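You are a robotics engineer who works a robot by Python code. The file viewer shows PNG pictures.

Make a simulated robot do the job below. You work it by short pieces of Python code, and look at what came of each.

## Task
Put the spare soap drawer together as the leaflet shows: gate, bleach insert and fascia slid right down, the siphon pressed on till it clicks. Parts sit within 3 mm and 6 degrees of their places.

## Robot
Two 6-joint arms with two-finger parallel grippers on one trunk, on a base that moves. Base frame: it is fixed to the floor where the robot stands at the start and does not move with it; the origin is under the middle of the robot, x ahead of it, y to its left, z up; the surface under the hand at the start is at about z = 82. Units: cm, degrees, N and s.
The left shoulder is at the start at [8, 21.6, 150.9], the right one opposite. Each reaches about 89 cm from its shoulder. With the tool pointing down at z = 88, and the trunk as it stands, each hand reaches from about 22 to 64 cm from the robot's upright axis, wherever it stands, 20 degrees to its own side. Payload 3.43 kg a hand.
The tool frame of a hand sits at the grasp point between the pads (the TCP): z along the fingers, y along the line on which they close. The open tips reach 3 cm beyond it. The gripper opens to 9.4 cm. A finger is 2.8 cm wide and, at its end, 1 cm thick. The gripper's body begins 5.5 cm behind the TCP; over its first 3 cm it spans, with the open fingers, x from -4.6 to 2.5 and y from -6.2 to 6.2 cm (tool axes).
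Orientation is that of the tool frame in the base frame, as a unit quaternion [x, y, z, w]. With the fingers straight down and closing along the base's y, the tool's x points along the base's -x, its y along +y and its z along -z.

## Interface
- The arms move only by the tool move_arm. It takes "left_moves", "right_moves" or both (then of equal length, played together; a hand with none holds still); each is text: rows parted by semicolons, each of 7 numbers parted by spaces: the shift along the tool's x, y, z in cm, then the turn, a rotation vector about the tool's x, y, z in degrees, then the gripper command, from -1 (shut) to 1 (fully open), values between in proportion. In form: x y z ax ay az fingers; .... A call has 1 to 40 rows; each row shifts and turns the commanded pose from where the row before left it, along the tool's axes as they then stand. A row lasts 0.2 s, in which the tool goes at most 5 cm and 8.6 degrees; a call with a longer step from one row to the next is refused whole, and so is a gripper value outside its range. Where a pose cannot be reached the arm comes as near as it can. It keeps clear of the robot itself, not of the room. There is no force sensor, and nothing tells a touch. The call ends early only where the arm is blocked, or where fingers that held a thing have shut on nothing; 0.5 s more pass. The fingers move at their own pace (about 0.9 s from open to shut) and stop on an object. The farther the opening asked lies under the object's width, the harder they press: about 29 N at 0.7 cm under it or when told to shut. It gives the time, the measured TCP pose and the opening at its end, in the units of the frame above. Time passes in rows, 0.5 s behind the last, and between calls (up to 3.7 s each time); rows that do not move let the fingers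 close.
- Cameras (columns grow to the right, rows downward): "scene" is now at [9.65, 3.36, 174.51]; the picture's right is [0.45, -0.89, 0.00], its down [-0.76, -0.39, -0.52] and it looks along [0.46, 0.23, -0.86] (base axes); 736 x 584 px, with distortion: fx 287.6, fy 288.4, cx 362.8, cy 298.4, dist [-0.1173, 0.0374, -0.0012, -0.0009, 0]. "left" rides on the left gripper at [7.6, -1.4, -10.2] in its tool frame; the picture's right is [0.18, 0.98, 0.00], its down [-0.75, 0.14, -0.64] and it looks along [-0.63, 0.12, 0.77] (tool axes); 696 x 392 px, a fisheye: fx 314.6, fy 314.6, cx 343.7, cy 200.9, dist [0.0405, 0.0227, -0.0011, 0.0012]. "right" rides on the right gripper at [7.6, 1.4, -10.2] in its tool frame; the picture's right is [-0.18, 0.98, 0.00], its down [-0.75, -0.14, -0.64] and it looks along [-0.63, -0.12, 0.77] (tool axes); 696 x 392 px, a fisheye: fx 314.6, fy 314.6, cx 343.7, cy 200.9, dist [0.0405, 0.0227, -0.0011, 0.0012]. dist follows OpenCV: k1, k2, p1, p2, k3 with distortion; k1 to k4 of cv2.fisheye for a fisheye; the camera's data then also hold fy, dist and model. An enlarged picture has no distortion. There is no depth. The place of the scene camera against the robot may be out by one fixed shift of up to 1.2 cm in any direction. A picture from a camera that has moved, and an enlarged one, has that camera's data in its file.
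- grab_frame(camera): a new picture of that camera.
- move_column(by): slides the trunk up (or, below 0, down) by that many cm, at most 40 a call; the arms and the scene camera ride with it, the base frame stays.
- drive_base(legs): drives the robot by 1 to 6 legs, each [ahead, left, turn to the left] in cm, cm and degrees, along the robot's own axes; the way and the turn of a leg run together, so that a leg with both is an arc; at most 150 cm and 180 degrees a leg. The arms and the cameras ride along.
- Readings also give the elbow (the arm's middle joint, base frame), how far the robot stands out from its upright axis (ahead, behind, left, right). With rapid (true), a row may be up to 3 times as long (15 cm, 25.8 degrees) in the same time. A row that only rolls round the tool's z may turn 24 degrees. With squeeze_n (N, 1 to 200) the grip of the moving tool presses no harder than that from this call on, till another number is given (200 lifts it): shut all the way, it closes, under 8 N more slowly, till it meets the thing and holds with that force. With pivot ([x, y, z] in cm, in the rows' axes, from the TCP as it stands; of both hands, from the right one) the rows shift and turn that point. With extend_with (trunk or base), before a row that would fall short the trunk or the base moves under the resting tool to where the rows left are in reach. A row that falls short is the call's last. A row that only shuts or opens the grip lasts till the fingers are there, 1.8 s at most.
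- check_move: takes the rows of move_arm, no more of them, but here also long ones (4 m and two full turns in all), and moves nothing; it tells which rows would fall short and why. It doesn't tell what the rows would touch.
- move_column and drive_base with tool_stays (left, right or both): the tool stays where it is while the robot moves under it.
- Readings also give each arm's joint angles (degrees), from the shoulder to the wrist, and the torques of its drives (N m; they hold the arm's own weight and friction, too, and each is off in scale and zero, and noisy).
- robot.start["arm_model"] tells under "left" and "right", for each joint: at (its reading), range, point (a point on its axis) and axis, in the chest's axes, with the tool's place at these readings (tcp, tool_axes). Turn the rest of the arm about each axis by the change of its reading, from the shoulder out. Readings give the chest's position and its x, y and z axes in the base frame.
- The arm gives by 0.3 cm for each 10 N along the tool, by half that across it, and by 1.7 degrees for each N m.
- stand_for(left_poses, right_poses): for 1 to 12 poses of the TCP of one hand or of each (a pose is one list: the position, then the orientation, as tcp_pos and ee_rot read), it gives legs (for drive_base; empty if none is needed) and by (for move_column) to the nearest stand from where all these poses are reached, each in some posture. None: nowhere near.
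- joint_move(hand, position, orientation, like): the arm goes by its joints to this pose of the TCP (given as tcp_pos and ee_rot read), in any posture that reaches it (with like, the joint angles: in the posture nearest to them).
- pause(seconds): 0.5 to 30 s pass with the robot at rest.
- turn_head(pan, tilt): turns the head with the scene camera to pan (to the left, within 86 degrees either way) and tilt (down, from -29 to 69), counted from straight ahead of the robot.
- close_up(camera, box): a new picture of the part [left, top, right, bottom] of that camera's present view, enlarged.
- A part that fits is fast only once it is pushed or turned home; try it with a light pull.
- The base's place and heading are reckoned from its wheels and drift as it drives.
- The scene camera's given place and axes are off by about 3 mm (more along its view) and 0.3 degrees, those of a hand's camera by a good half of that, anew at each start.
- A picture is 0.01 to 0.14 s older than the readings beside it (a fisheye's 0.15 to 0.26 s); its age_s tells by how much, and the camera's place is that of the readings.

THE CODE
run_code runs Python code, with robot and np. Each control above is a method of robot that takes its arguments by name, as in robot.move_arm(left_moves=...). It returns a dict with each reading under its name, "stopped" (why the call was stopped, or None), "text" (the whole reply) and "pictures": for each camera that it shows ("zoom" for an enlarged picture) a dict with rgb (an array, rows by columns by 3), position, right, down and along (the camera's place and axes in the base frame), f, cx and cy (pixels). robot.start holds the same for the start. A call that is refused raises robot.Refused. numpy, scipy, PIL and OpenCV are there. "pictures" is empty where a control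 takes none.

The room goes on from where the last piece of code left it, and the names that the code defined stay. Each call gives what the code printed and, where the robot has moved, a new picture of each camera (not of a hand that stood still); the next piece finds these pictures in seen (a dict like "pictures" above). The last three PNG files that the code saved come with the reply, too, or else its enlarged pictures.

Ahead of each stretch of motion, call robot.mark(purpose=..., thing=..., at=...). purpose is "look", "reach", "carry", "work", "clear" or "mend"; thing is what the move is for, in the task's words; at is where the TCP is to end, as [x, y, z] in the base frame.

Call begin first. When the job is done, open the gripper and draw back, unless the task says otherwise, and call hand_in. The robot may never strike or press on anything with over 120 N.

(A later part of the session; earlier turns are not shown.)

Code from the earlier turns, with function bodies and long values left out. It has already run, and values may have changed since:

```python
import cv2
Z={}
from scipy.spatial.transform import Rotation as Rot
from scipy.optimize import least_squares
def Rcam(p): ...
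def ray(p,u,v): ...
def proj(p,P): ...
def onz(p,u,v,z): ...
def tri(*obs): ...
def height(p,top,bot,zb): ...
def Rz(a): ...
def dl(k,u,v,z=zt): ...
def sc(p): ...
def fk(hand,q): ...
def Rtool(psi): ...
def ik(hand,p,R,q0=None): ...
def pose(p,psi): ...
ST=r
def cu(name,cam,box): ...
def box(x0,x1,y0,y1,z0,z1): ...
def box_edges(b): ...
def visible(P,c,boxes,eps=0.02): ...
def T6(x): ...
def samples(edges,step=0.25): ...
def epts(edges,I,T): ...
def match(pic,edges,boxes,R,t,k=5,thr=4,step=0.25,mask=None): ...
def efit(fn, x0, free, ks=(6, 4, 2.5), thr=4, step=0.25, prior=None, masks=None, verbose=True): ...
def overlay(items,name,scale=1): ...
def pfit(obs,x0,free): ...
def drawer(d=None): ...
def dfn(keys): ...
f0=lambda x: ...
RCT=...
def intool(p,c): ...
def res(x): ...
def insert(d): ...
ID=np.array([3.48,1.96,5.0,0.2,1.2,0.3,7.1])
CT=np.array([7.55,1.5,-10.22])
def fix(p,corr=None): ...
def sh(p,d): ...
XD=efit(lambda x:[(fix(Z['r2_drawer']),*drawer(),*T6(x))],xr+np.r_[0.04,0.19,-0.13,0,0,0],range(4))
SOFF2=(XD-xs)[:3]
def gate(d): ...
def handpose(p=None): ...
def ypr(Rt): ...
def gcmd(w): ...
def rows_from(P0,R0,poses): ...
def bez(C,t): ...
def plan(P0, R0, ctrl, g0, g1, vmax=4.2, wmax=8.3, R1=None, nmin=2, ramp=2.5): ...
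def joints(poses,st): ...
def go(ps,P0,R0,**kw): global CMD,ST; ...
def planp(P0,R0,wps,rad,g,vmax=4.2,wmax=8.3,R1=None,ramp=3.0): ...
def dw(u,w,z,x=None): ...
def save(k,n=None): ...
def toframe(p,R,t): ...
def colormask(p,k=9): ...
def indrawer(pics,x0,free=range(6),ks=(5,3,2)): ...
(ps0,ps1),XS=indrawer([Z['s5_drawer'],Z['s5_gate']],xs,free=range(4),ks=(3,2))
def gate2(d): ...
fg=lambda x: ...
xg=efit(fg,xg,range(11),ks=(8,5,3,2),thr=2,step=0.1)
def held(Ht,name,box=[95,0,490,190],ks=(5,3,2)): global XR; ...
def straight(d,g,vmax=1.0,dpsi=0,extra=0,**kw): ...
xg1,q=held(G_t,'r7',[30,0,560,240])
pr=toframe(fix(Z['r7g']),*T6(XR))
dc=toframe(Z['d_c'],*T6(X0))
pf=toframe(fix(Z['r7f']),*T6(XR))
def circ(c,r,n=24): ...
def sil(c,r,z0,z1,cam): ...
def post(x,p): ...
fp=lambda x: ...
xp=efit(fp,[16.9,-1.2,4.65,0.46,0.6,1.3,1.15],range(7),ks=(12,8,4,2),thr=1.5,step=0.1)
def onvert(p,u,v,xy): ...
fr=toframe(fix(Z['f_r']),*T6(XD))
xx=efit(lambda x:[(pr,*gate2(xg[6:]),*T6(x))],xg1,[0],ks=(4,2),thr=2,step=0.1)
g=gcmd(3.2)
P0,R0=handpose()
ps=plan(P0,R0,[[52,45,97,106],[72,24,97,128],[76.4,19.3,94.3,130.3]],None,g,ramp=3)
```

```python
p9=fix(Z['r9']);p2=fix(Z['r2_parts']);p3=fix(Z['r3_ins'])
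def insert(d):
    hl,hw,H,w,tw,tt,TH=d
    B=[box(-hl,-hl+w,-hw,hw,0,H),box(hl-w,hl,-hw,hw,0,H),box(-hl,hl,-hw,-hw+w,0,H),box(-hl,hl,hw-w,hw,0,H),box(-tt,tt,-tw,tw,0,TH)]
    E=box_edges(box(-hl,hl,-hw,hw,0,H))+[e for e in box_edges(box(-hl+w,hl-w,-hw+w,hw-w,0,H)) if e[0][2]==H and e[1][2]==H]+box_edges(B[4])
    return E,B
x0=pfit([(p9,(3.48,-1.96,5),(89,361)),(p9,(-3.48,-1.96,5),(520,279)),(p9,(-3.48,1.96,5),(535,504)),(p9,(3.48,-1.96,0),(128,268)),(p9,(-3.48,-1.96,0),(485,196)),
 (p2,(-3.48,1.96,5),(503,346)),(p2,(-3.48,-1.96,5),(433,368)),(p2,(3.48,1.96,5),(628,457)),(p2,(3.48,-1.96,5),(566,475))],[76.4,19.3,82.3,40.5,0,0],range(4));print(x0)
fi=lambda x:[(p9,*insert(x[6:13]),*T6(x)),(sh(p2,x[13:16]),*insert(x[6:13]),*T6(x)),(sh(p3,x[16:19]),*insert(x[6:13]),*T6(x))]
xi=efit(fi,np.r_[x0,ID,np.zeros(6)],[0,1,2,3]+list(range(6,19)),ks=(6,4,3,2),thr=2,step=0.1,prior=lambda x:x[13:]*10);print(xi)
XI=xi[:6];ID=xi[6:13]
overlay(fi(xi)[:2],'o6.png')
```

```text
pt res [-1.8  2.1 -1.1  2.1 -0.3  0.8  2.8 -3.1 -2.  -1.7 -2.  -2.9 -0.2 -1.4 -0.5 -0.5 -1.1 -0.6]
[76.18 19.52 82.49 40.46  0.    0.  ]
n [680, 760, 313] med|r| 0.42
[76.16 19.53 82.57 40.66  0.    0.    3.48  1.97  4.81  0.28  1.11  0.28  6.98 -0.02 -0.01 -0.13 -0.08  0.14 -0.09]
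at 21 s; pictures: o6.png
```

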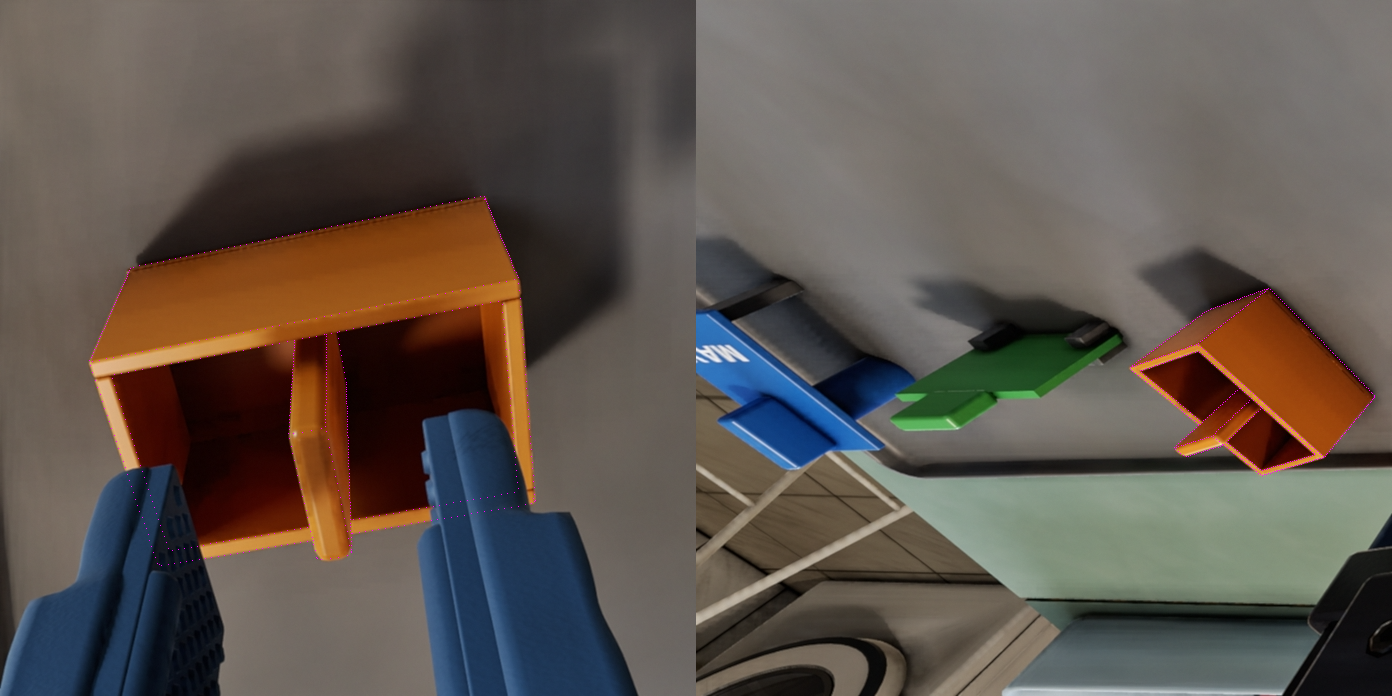

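```python
P0,R0=handpose()
ps=plan(P0,R0,[[76.16,19.53,93,130.6],[76.16,19.53,90.25,130.6]],None,gcmd(2.6),vmax=1.8)
ps+=[(ps[-1][0],ps[-1][1],-1)]
go(ps,P0,R0)
p10=fix(cu('r10','right',[235,30,445,210]))
def nofinger(p,k=9):
    h=cv2.cvtColor(p['rgb'],cv2.COLOR_RGB2HSV);bad=((h[...,0]>90)&(h[...,0]<130)&(h[...,1]>70))
    bad=cv2.morphologyEx(bad.astype(np.uint8),cv2.MORPH_OPEN,np.ones((5,5),np.uint8))
    return dict(p,mask=cv2.dilate(bad,np.ones((k,k),np.uint8))==0)
p10=nofinger(p10)
f=lambda x:[(p10,*insert(ID),*T6(x))]
x=efit(f,XI,range(6),ks=(10,6,3,2),thr=2,step=0.1);print(x)
overlay(f(x),'o7.png')
```

```text
t 23.3 stopped None | cmd [76.16 19.53 90.25] [130.6   0.    0. ] | cam [76.3  19.52 90.18] [130.83   0.02  -0.39] | read [76.26, 19.53, 90.26] w 0.5 chest [8.24, 14.22, 143.29] tq [-0.63, 19.36, -0.72, 6.66, 0.04, 0.04, -0.14]
n [324] med|r| 0.32
[76.36 19.44 82.54 41.36 -2.83  0.1 ]
at 23 s; pictures: scene, right, o7.png
```

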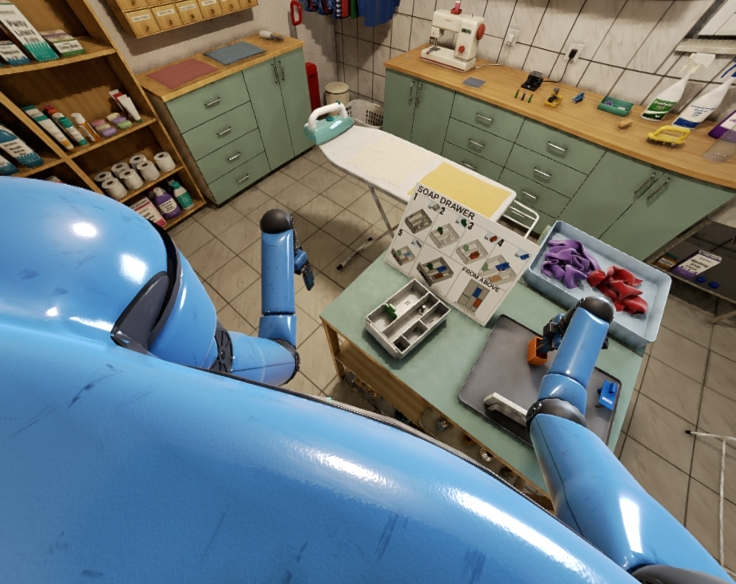

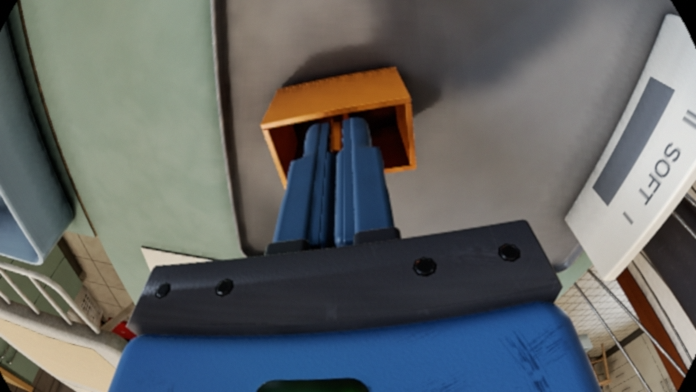

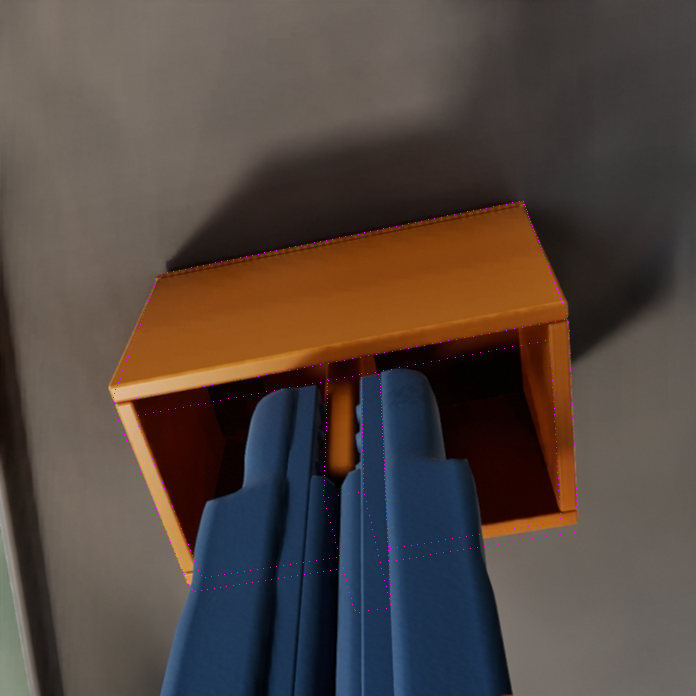

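```python
XD=np.array([37.14,48.06,81.72,11.05,0,0])
tg=dw(7.96,-5.635,0);print(tg)
P0,R0=handpose()
ps=planp(P0,R0,[[P0[0],P0[1],97.6,130.8],[tg[0],tg[1],97.6,101.05],[tg[0],tg[1],96.2,101.05]],[(5.5,6),(5,1.3)],-1)
print(joints(ps,ST)[:,8].round(1))
robot.mark(purpose='carry',thing='bleach insert',at=[float(tg[0]),float(tg[1]),90.2])
go(ps,P0,R0)
cu('r11','right',[235,30,445,210]);cu('r11d','right',[70,0,510,260]);cu('l11','left',[0,50,60,160]);cu('s11','scene',[385,305,440,355])
save('r11');save('l11');save('s11')
```

```text
[46.03 44.06 81.72]
[ -93.7  -98.7 -105.  -107.6 -108.9 -109.9 -110.5 -110.9 -111.  -110.8 -110.3 -109.1 -107.4]
t 26.5 stopped None | cmd [46.03 44.06 96.2 ] [101.05   0.     0.  ] | cam [45.96 44.1  96.09] [100.63  -0.02   0.39] | read [45.95, 44.15, 96.3] w 0.49 chest [8.26, 14.21, 143.29] tq [-1.09, 17.1, -1.09, 6.43, -0.04, -0.13, -0.17]
at 26 s; pictures: scene, right, r11.png, l11.png, s11.png
```

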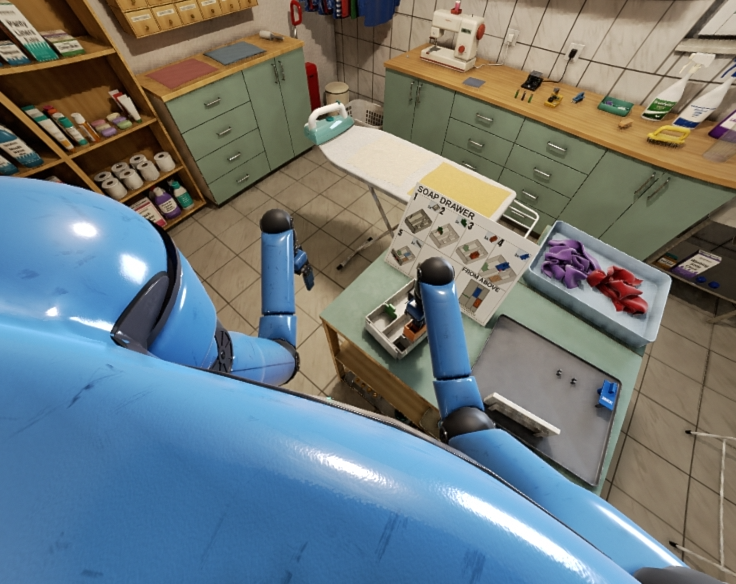

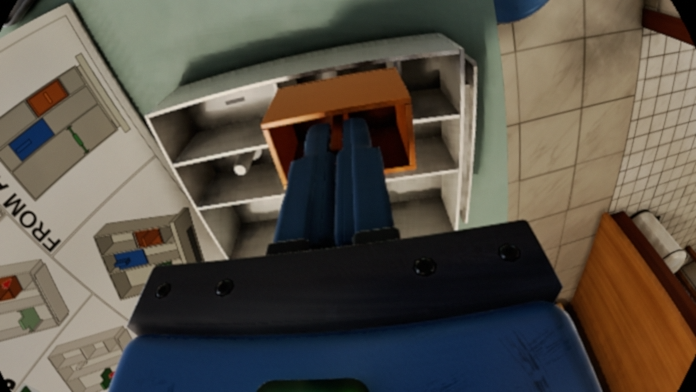

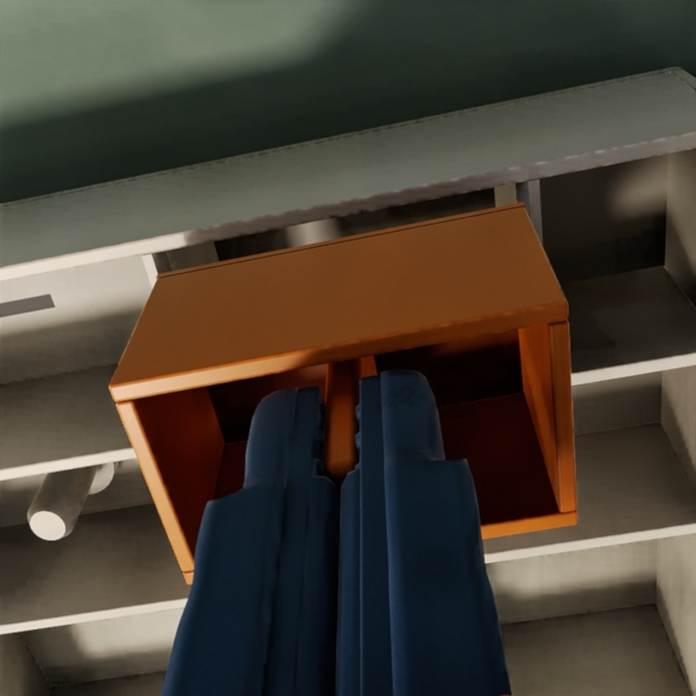

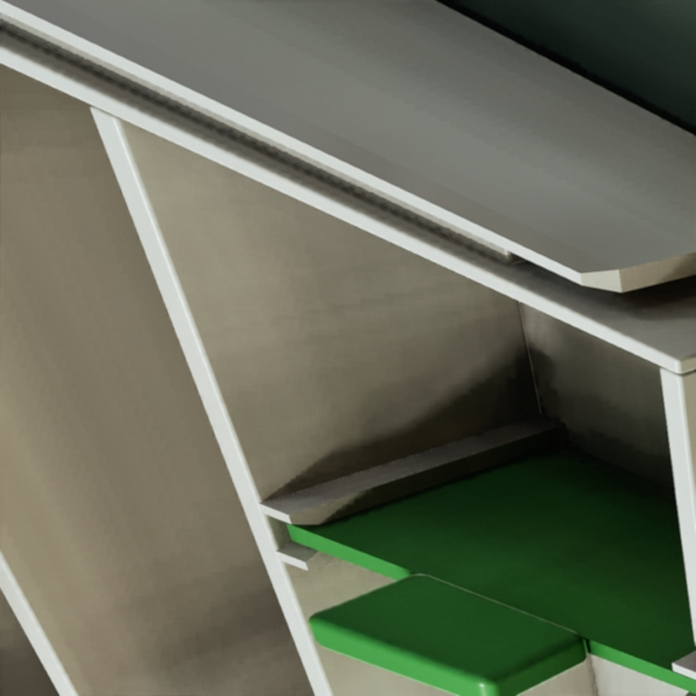

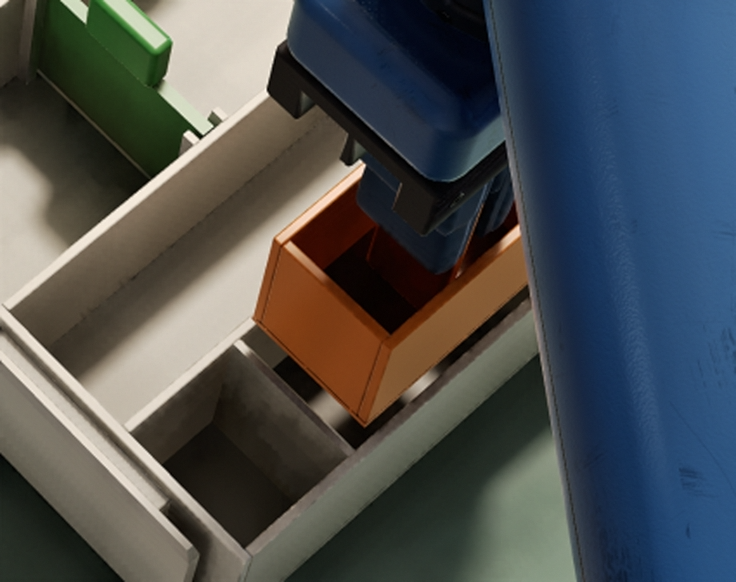

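```python
cu('s11d','scene',[358,272,460,365])
(pr0,pr),XR=indrawer([fix(Z['r11d']),fix(Z['r11'])],XD,ks=(4,3,2,1.5))
(ps0,ps1),XS=indrawer([Z['s11d'],Z['s11']],XS,free=range(4),ks=(3,2,1.5))
hl,hw,H=ID[:3]
x0=pfit([(pr,(hl,-hw,H),(108,386)),(pr,(-hl,-hw,H),(568,301)),(pr,(-hl,hw,H),(578,525)),(pr,(hl,hw,H),(186,584)),(pr,(hl,-hw,0),(157,275)),(pr,(-hl,-hw,0),(523,201)),
 (ps1,(-hl,hw,H),(274,238)),(ps1,(-hl,-hw,H),(389,346)),(ps1,(-hl,-hw,0),(364,427)),(ps1,(-hl,hw,0),(252,321))],[7.96,-5.6,6.7,0,0,0],range(6));print(x0)
prm=nofinger(pr);psm=nofinger(ps1)
fi=lambda x:[(p,*insert(x[6:13]),*T6(x)) for p in (prm,psm)]
xi=efit(fi,np.r_[x0,ID],range(10),ks=(4,3,2),thr=2,step=0.1);print(xi)
I3=np.eye(3);O3=np.zeros(3)
overlay(fi(xi)+[(prm,*drawer(),I3,O3),(psm,*drawer(),I3,O3)],'o8.png')
```

```text
n [1215, 363] med|r| 0.25
 drawer [37.21 48.01 81.78 10.45 -0.15 -0.1 ]
n [933, 448] med|r| 0.25
 drawer [37.27 49.25 82.72 10.84  0.    0.  ]
pt res [-1.2  0.3 -0.1  1.3 -0.6  0.9 -0.1  2.3  1.1 -2.4 -1.7  0.6 -1.6  0.5  2.2  4.1 -0.7  1.7 -1.3  0. ]
[ 7.93 -5.62  6.64  0.23 -0.55 -0.23]
n [473, 452] med|r| 0.39
[ 7.91 -5.65  6.76  0.25 -0.95 -0.03  3.47  1.98  4.7   0.26  1.11  0.28  6.98]
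at 26 s; pictures: o8.png
```

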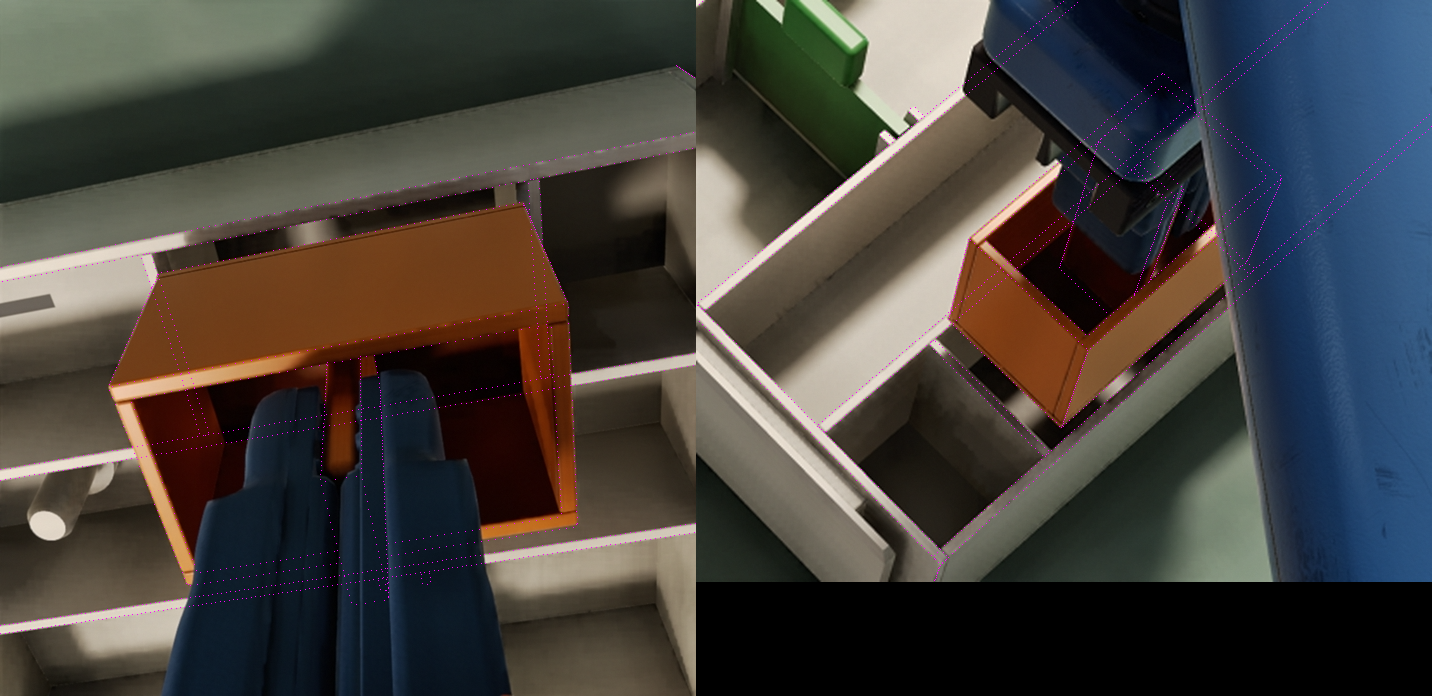

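```python
def hand_in_frame(q):
    Rt=Rcam(q)@RCT.T;return np.array(q['position'])-Rt@CT,Rt
def part_rel(q,x):
    P,R=hand_in_frame(q);Rp,tp=T6(x);return (R.T@(tp-P),R.T@Rp)
def move_part(q,Ht,xs_,g,**kw):
    # q: hand picture in the drawer frame; xs_: list of part poses in the drawer frame
    P,R=hand_in_frame(q);ps=[]
    for x in xs_:
        Rp,tp=T6(x);Rn=Rp@Ht[1].T;ps.append((tp-Rn@Ht[0],Rn,g))
    Rd,td=T6(XD)
    return go([(Rd@p+td,Rd@r,g) for p,r,g in ps],Rd@P+td,Rd@R,**kw)
xi0=np.array([7.92,-5.635,6.72,0.25,-0.6,-0.1]);I_t=part_rel(pr,xi0);print(I_t[0],ypr(hand_in_frame(pr)[1]))
IDn=xi[6:13]
move_part(pr,I_t,[[7.96,-5.635,z,0,-0.2,0] for z in (6.45,6.0,5.5,5.0,4.7)],-1)
xi1,q=held(I_t,'r12',[50,0,530,280],ks=(6,4,3,2))
cu('s12','scene',[385,305,440,355]);s_=toframe(Z['s12'],*T6(XS))
overlay([(q,*insert(IDn),*T6(xi1)),(q,*drawer(),I3,O3),(s_,*insert(IDn),*T6(xi1)),(s_,*drawer(),I3,O3)],'o9.png')
```

```text
[ 0.13 -0.    7.56] [90.18  0.08  0.23]
t 27.8 stopped None | cmd [46.03 44.17 93.98] [100.98   0.18  -0.17] | cam [46.   44.15 94.12] [100.71  -0.03  -0.18] | read [46.04, 44.09, 94.25] w 0.49 chest [8.24, 14.21, 143.29] tq [-0.97, 16.93, -0.8, 6.75, 0.12, 0.11, -0.18]
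n [995] med|r| 0.25
 drawer [37.16 48.01 81.64 10.96 -0.19 -0.23]
 part in drawer [ 7.96 -5.59  4.87] [-0.18  0.    0.01]
at 28 s; pictures: scene, right, o9.png
```

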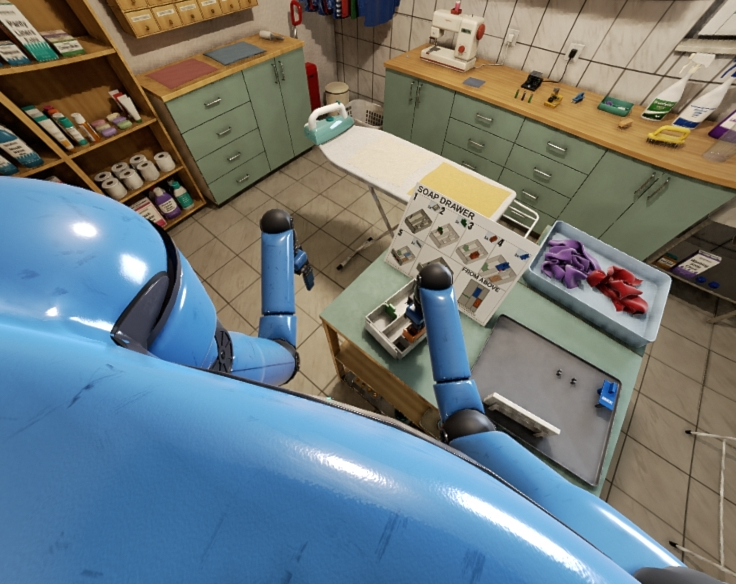

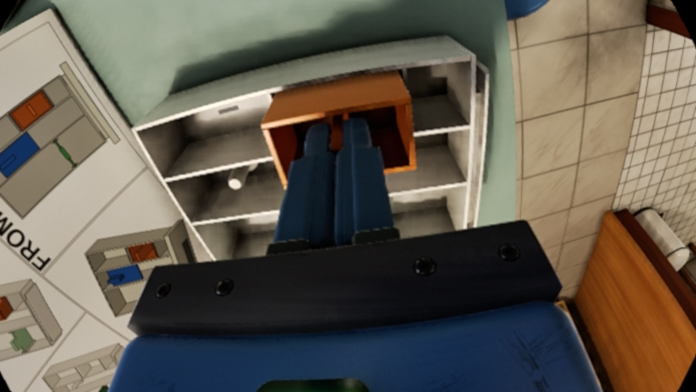

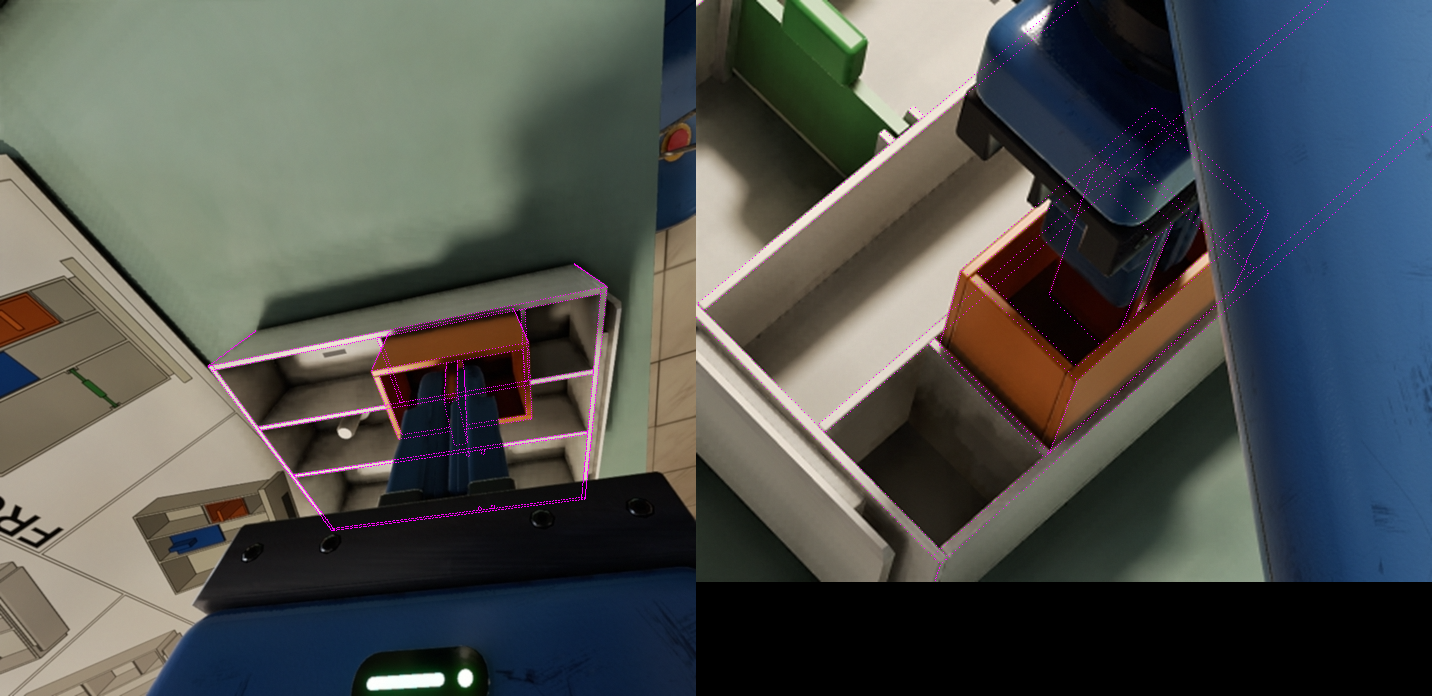

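```python
move_part(q,I_t,[[7.96,-5.62,z,-0.1,0,0] for z in (4.5,3.8,3.0,2.2,1.5,0.95,0.55)],-1)
xi1,q=held(I_t,'r13',[100,30,500,250],ks=(6,4,3,2))
cu('s13','scene',[385,305,440,355]);s_=toframe(Z['s13'],*T6(XS))
overlay([(q,*insert(IDn),*T6(xi1)),(q,*drawer(),I3,O3),(s_,*insert(IDn),*T6(xi1)),(s_,*drawer(),I3,O3)],'o10.png')
```

```text
t 29.6 stopped None | cmd [46.04 44.16 89.83] [100.88   0.18  -0.37] | cam [46.07 44.16 90.22] [100.64   0.01  -0.29] | read [46.08, 44.2, 90.25] w 0.49 chest [8.06, 14.13, 143.52] tq [-0.99, 14.69, -0.64, 4.34, -0.01, 0.49, -0.08]
n [1051] med|r| 0.25
 drawer [37.17 48.04 81.81 10.93 -0.18 -0.03]
 part in drawer [ 8.   -5.59  0.83] [-0.23  0.11 -0.14]
at 30 s; pictures: scene, right, o10.png
```

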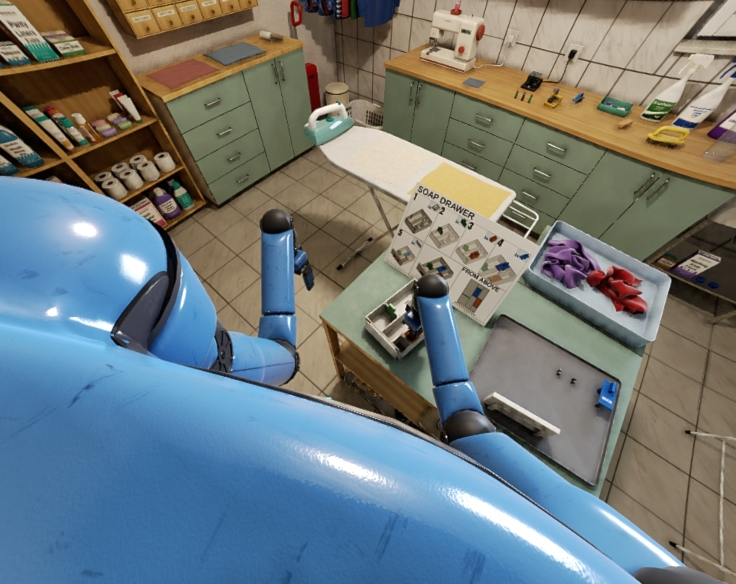

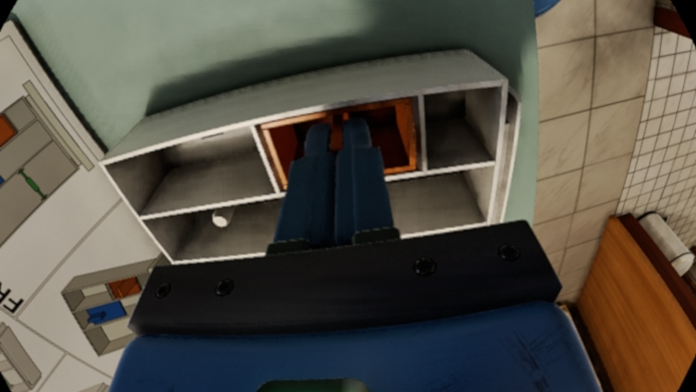

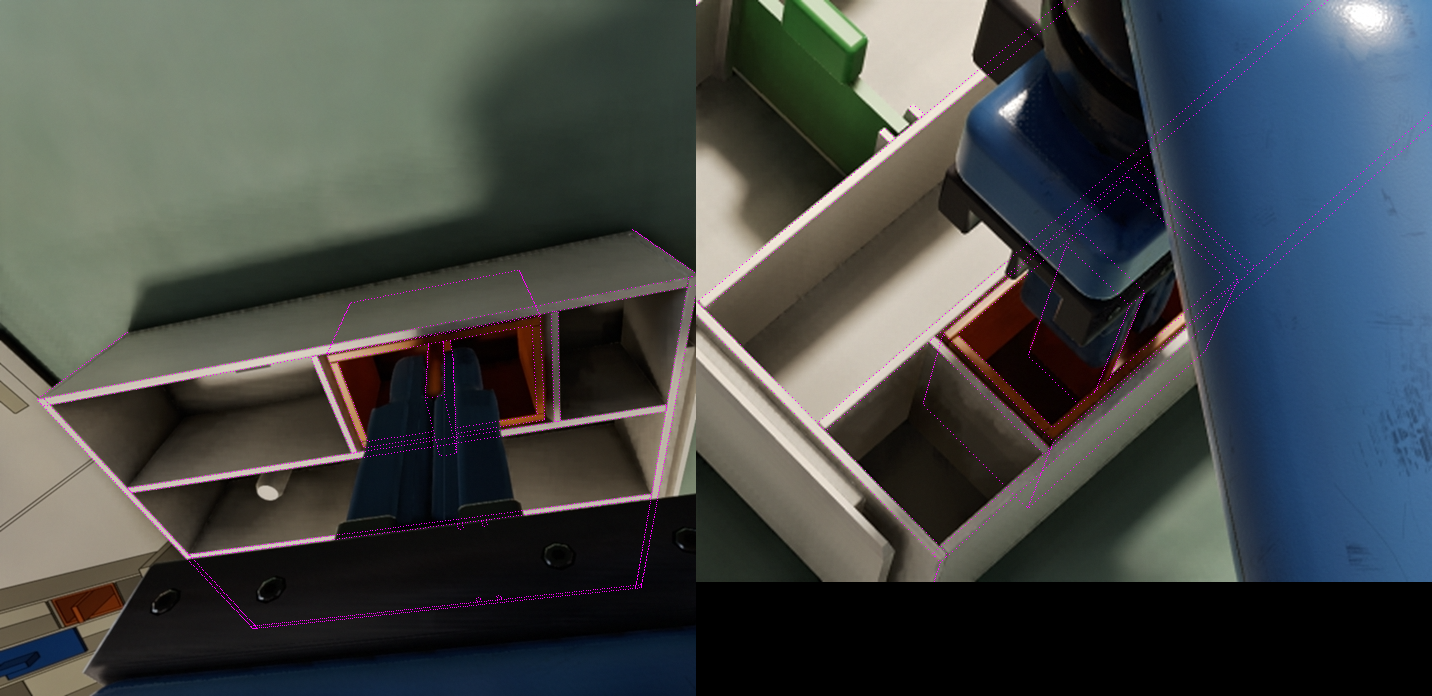

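```python
cu('s13s','scene',[582,374,634,416])
s_=sh(Z['s13s'],np.array([-0.1,-1.22,-0.83]))
for z in (86,86.3): print(np.array([onz(sh(Z['s2_parts'],SOFF2),*uv,z) for uv in ((559,333),(641,379),(611,518),(522,470))]))
```

```text
[[86.99  1.69 86.  ]
 [88.44 -1.75 86.  ]
 [81.23 -4.93 86.  ]
 [79.53 -1.46 86.  ]]
[[86.72  1.76 86.3 ]
 [88.16 -1.67 86.3 ]
 [80.98 -4.84 86.3 ]
 [79.29 -1.37 86.3 ]]
at 30 s; pictures: 152_zoom.png
```

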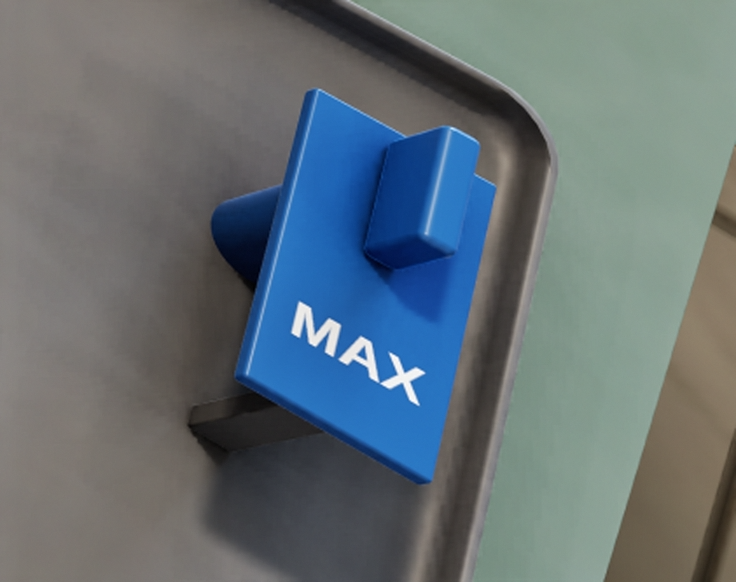

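```python
def siphon(d,pic,x):
    x0,x1,hw,H,t,t0,t1,tt,TH,r=d;R,tr=T6(x);cam=(np.array(pic['position'])-tr)@R
    B=[box(x0,x1,-hw,hw,H-t,H),box(t0,t1,-tt,tt,H,TH)]
    E=[e for b in B for e in box_edges(b)]+sil(np.zeros(2),r,0,H-t,cam)+circ([0,0,0],r)
    h=r*0.7
    return (pic,E,B+[box(-h,h,-h,h,0,H),box(-r*.92,r*.92,-r*.38,r*.38,0,H),box(-r*.38,r*.38,-r*.92,r*.92,0,H)],R,tr)
SD=np.array([-5.9,2.1,1.9,4.0,0.25,-1.6,1.6,0.45,6.0,1.0])
lp=sh(Z['l_parts'],np.array([0,-0.4,0]))
def r_(y):
    x=np.r_[y[:4],0,0];R,t=T6(x);x0,x1,hw,H=y[4:8];o=[]
    for p,q,uv in [(sh(s_,y[8:11]),(x1,hw,H),(315,88)),(sh(s_,y[8:11]),(x1,-hw,H),(497,185)),(sh(s_,y[8:11]),(x0,-hw,H),(430,484)),(sh(s_,y[8:11]),(x0,hw,H),(243,378)),
                   (p2,(x1,hw,H),(184,451)),(p2,(x0,hw,H),(10,314)),(sh(lp,y[11:14]),(x0,-hw,H),(239,297)),(sh(lp,y[11:14]),(x0,hw,H),(304,285)),(sh(lp,y[11:14]),(x1,hw,H),(441,380)),
                   (p2,(0,0,0),(180,378)),(sh(lp,y[11:14]),(0,0,0),(435,305)),(sh(s_,y[8:11]),(0,0,0),(259,245))]:
        o.append(proj(p,R@np.array(q)+t)[0]-uv)
    return np.r_[np.concatenate(o),y[8:]*5,(y[2]-82.3)*20]
y=least_squares(r_,np.r_[85.5,-0.8,82.3,23,SD[:4],np.zeros(6)]).x;print(y)
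fs=lambda x:[siphon(x[6:16],p,x) for p in (p2,sh(s_,x[16:19]),sh(lp,x[19:22]))]
SD[:4]=y[4:8];SD[8]=SD[3]+2
xs_=efit(fs,np.r_[y[:4],0,0,SD,y[8:]],[0,1,2,3]+list(range(6,22)),ks=(10,6,4,2),thr=2,step=0.1,prior=lambda x:np.r_[x[16:]*5,(x[2]-82.3)*20]);print(xs_)
overlay(fs(xs_)[:2],'o11.png');overlay(fs(xs_)[2:],'o12.png')
```

```text
[86.35 -1.34 82.34 23.74 -5.93  2.12  1.95  3.78  0.34 -0.47  0.43  0.03 -0.34  0.13]
n [449, 529, 554] med|r| 0.29
[85.98 -0.88 82.31 23.66  0.    0.   -5.98  2.    1.93  4.02  0.34 -1.51  1.52  0.34  5.83  1.02 -0.08 -0.07  0.53 -0.02 -0.16  0.13]
at 30 s; pictures: o11.png, o12.png
```

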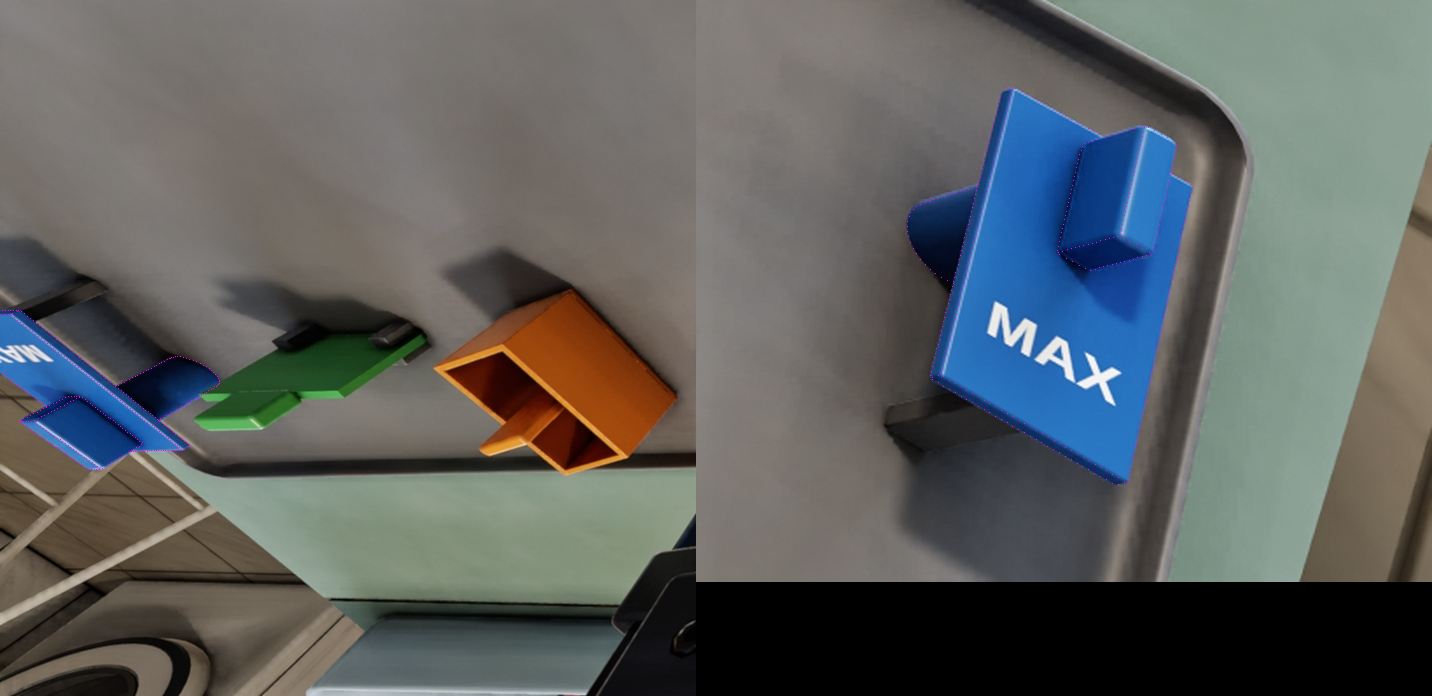

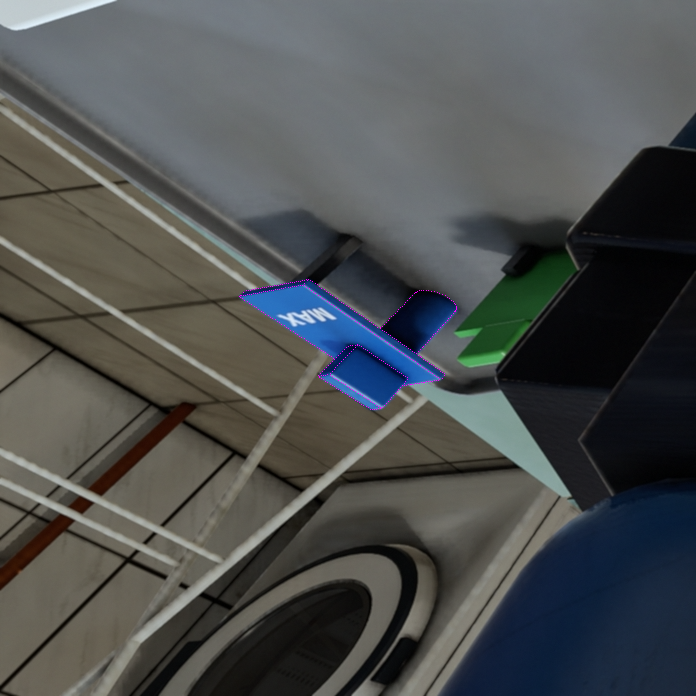

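```python
SD=xs_[6:16];XSi=xs_[:6]
P0,R0=handpose()
for x in (86,86.5,87,88,90):
    ps=[(np.array([P0[0],P0[1],95]),R0,0),(np.array([x,-0.9,95]),Rtool(23.7),0),(np.array([x,-0.9,89.4]),Rtool(23.7),0)]
    print(x,joints(ps,ST)[-1].round(1),robot.check_move(right_moves=rows_from(P0,R0,ps))['text'])
```

```text
86 [ 86.   -0.9  89.4  23.7  34.1  53.9  14.1  -0.  -68.  -24.9   0. ] every row is in reach
86.5 [ 86.5  -0.9  89.4  23.7  34.   54.8  12.5  -0.  -67.  -24.9   0.4] right hand would fall short: row 3 (row 3: the arm is stretched; short by 0.4 cm and 0.0 degrees; the last pose is in reach with the trunk moved by -15.0 cm; with extend_with the robot looks for a place from which the rows are in reach)
87 [ 87.   -0.9  89.4  23.7  34.   55.   12.5  -0.  -66.8 -24.9   0.7] right hand would fall short: row 3 (row 3: the arm is stretched; short by 1.3 cm and 0.0 degrees; the last pose is in reach with the trunk moved by -15.0 cm; with extend_with the robot looks for a place from which the rows are in reach)
88 [ 88.   -0.9  89.4  23.7  34.   55.3  12.5  -0.  -66.3 -24.8   1.5] right hand would fall short: row 3 (row 3: the arm is stretched; short by 3.3 cm and 0.0 degrees; the last pose is in reach with the trunk moved by -5.0 cm; with extend_with the robot looks for a place from which the rows are in reach)
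90 [ 90.   -0.9  89.4  23.7  34.   55.8  12.5  -0.  -65.4 -24.8   3. ] right hand would fall short: row 2, 3 (row 2: the arm is stretched; short by 1.3 cm and 1.0 degrees; the last pose is in reach with the trunk moved by -10.0 cm; with extend_with the robot looks for a place from which the rows are in reach)
at 30 s; pictures: scene
```

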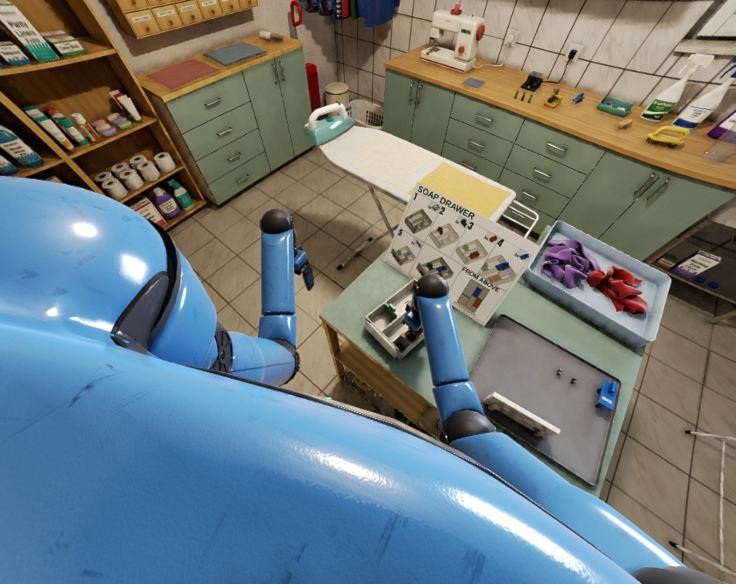

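```python
P0,R0=CMD
robot.mark(purpose='clear',thing='bleach insert',at=[float(P0[0]),float(P0[1]),93.8])
g=gcmd(2.8)
ps=[(P0+[0,0,0.2],R0,g)]+plan(P0+[0,0,0.2],R0,[[P0[0],P0[1],93.8,ypr(R0)[0]]],None,g,vmax=2.5)
ps[0]=(P0,R0,g)
go(ps,P0,R0)
cu('r14','right',[130,30,500,250])
P0,R0=CMD
RY=Rot.from_euler('y',-7,degrees=True).as_matrix()
fw=Rz(23.7)@[1,0,0];tg=np.array([86,-0.9,93.3])-0.28*fw
robot.mark(purpose='reach',thing='siphon',at=[float(tg[0]),float(tg[1]),89.6])
ps=plan(P0,R0,[[54,36,97.5,88],[80,5,97,30],[*tg,23.7]],None,g,ramp=3,R1=Rtool(23.7)@RY)
print(joints(ps,ST).round(1))
go(ps,P0,R0)
cu('r15','right',[255,0,425,170])
```

```text
t 31.2 stopped None | cmd [46.04 44.16 93.8 ] [100.88   0.     0.  ] | cam [46.   44.16 93.9 ] [100.71  -0.11   0.26] | read [46.09, 44.06, 93.96] w 2.8 chest [8.29, 14.17, 143.39] tq [-0.84, 17.52, -0.83, 6.2, 0.03, -0.02, -0.19]
[[  46.9   43.2   94.2   99.4  -31.8   19.6   84.5    0.1 -104.   -34.7    0. ]
 [  48.7   41.3   94.7   96.1  -28.7   18.1   87.7    0.3 -105.5  -34.5    0. ]
 [  51.4   38.3   95.3   91.   -23.9   16.2   91.6    0.6 -107.   -34.1    0. ]
 [  54.1   35.3   95.7   85.7  -18.7   14.7   94.4    0.8 -108.   -33.9    0. ]
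 [  56.7   32.3   96.    80.3  -13.4   13.7   96.3    1.1 -108.5  -33.7    0. ]
 [  59.4   29.2   96.2   74.9   -8.    13.2   97.3    1.4 -108.6  -33.6    0. ]
 [  62.    26.2   96.3   69.5   -2.6   13.3   97.4    1.7 -108.4  -33.5    0. ]
 [  64.7   23.1   96.3   64.     2.7   13.9   96.7    1.9 -107.8  -33.3    0. ]
 [  67.3   20.1   96.3   58.6    7.9   15.    95.1    2.2 -106.9  -33.     0. ]
 [  70.    17.    96.2   53.2   12.8   16.6   92.6    2.4 -105.6  -32.4    0. ]
 [  72.6   14.    96.1   47.8   17.4   18.6   89.2    2.6 -103.9  -31.7    0. ]
 [  75.2   10.9   95.8   42.5   21.7   21.2   85.     2.7 -101.8  -30.7    0. ]
 [  77.9    7.9   95.5   37.3   25.6   24.2   79.6    2.9  -99.   -29.5    0. ]
 [  80.5    4.8   95.1   32.3   29.2   27.8   73.     2.9  -95.5  -28.2    0. ]
 [  83.1    1.9   94.4   27.6   32.4   32.1   64.7    3.   -91.   -26.9    0. ]
 [  84.9   -0.1   93.8   24.8   34.4   35.5   57.6    3.   -87.   -26.3    0. ]
 [  85.7   -1.    93.3   23.7   35.2   37.5   53.2    3.1  -84.5  -26.2    0. ]]
t 35.2 stopped None | cmd [85.74 -1.01 93.3 ] [23.7 -0.  -7. ] | cam [85.58 -1.24 93.48] [23.63  0.04 -7.27] | read [85.52, -1.27, 93.62] w 2.8 chest [8.3, 14.15, 143.39] tq [-1.16, 21.5, -0.72, 6.85, -0.02, 0.19, -0.13]
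at 35 s; pictures: scene, right, 163_zoom.png, 167_zoom.png
```

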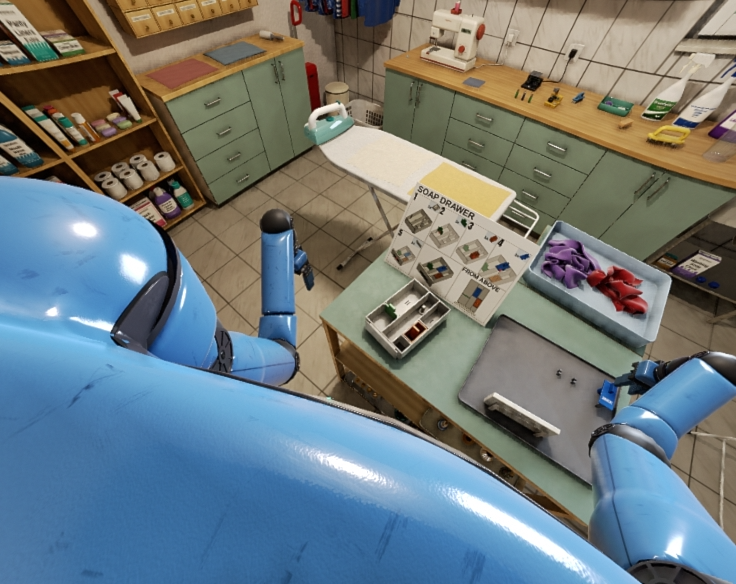

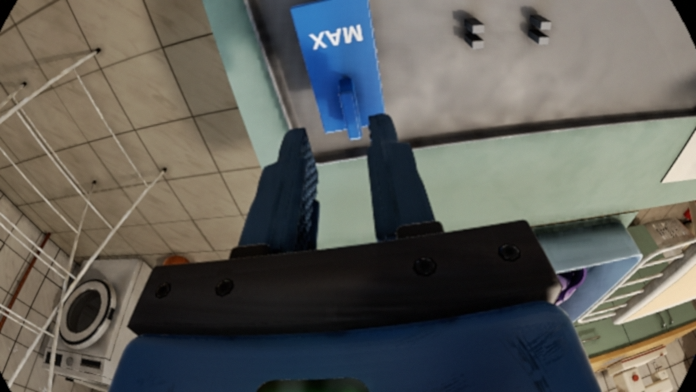

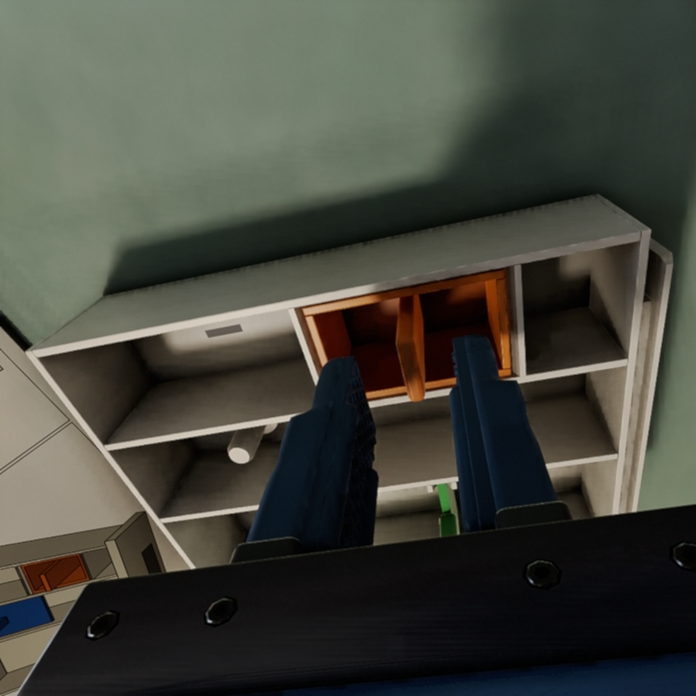

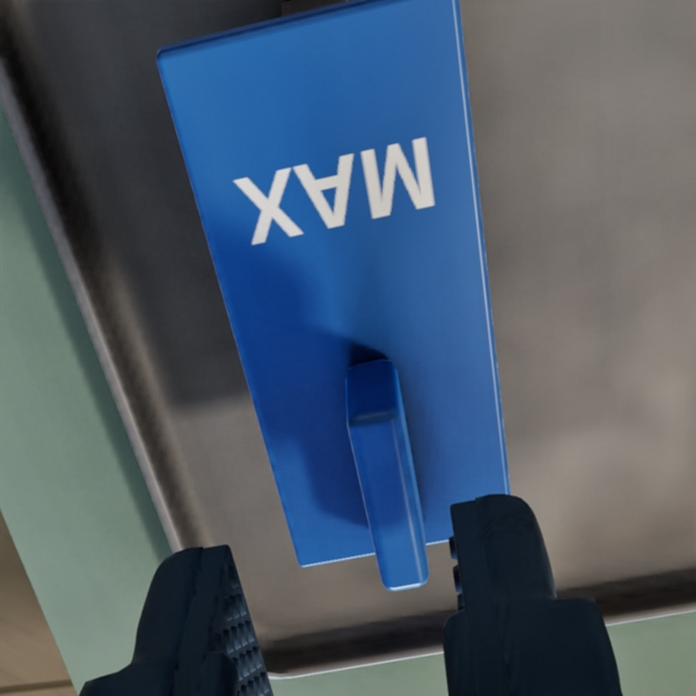

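```python
p15=fix(Z['r15']);p15w=fix(cu('r15w','right',[230,0,450,170]))
x0=pfit([(p15,(SD[0],-SD[2],SD[3]),(157,56)),(p15,(SD[1],-SD[2],SD[3]),(300,568)),(p15,(1.5,-0.35,5.83),(386,591)),(p15,(1.5,0.35,5.83),(430,586)),(p15,(-1.5,0.35,5.83),(399,416))],XSi,[0,1,2,3]);print(x0)
fs=lambda x:[siphon(x[6:16],p,x) for p in (p15,p15w,sh(p2,x[16:19]),sh(lp,x[19:22]),sh(s_,x[22:25]))]
xs2=efit(fs,np.r_[x0,SD,x0[:3]-XSi[:3],xs_[19:22]+x0[:3]-XSi[:3],xs_[16:19]+x0[:3]-XSi[:3]],[0,1,2,3]+list(range(6,25)),ks=(8,5,3,2),thr=2,step=0.1,prior=lambda x:np.r_[x[16:19]*10,x[19:]*3,(x[7]-x[6]-8)*100]);print(xs2)
overlay(fs(xs2)[:2],'o13.png')
P,R=handpose(Z['r15']);print(P,ypr(R))
```

```text
pt res [ 0.5 -0.4  1.4  1.4  0.4  1.  -1.5 -1.2 -0.7 -0.5]
[85.65 -0.55 82.22 24.    0.    0.  ]
n [434, 470, 440, 548, 500] med|r| 0.46
[85.54 -0.6  82.46 24.09  0.    0.   -5.92  1.97  1.93  3.95  0.31 -1.46  1.49  0.36  5.75  1.01 -0.02 -0.14 -0.17  0.02 -0.28 -0.05 -0.12  0.1
  0.21]
[85.58 -1.24 93.48] [23.63  0.04 -7.27]
at 35 s; pictures: o13.png
```

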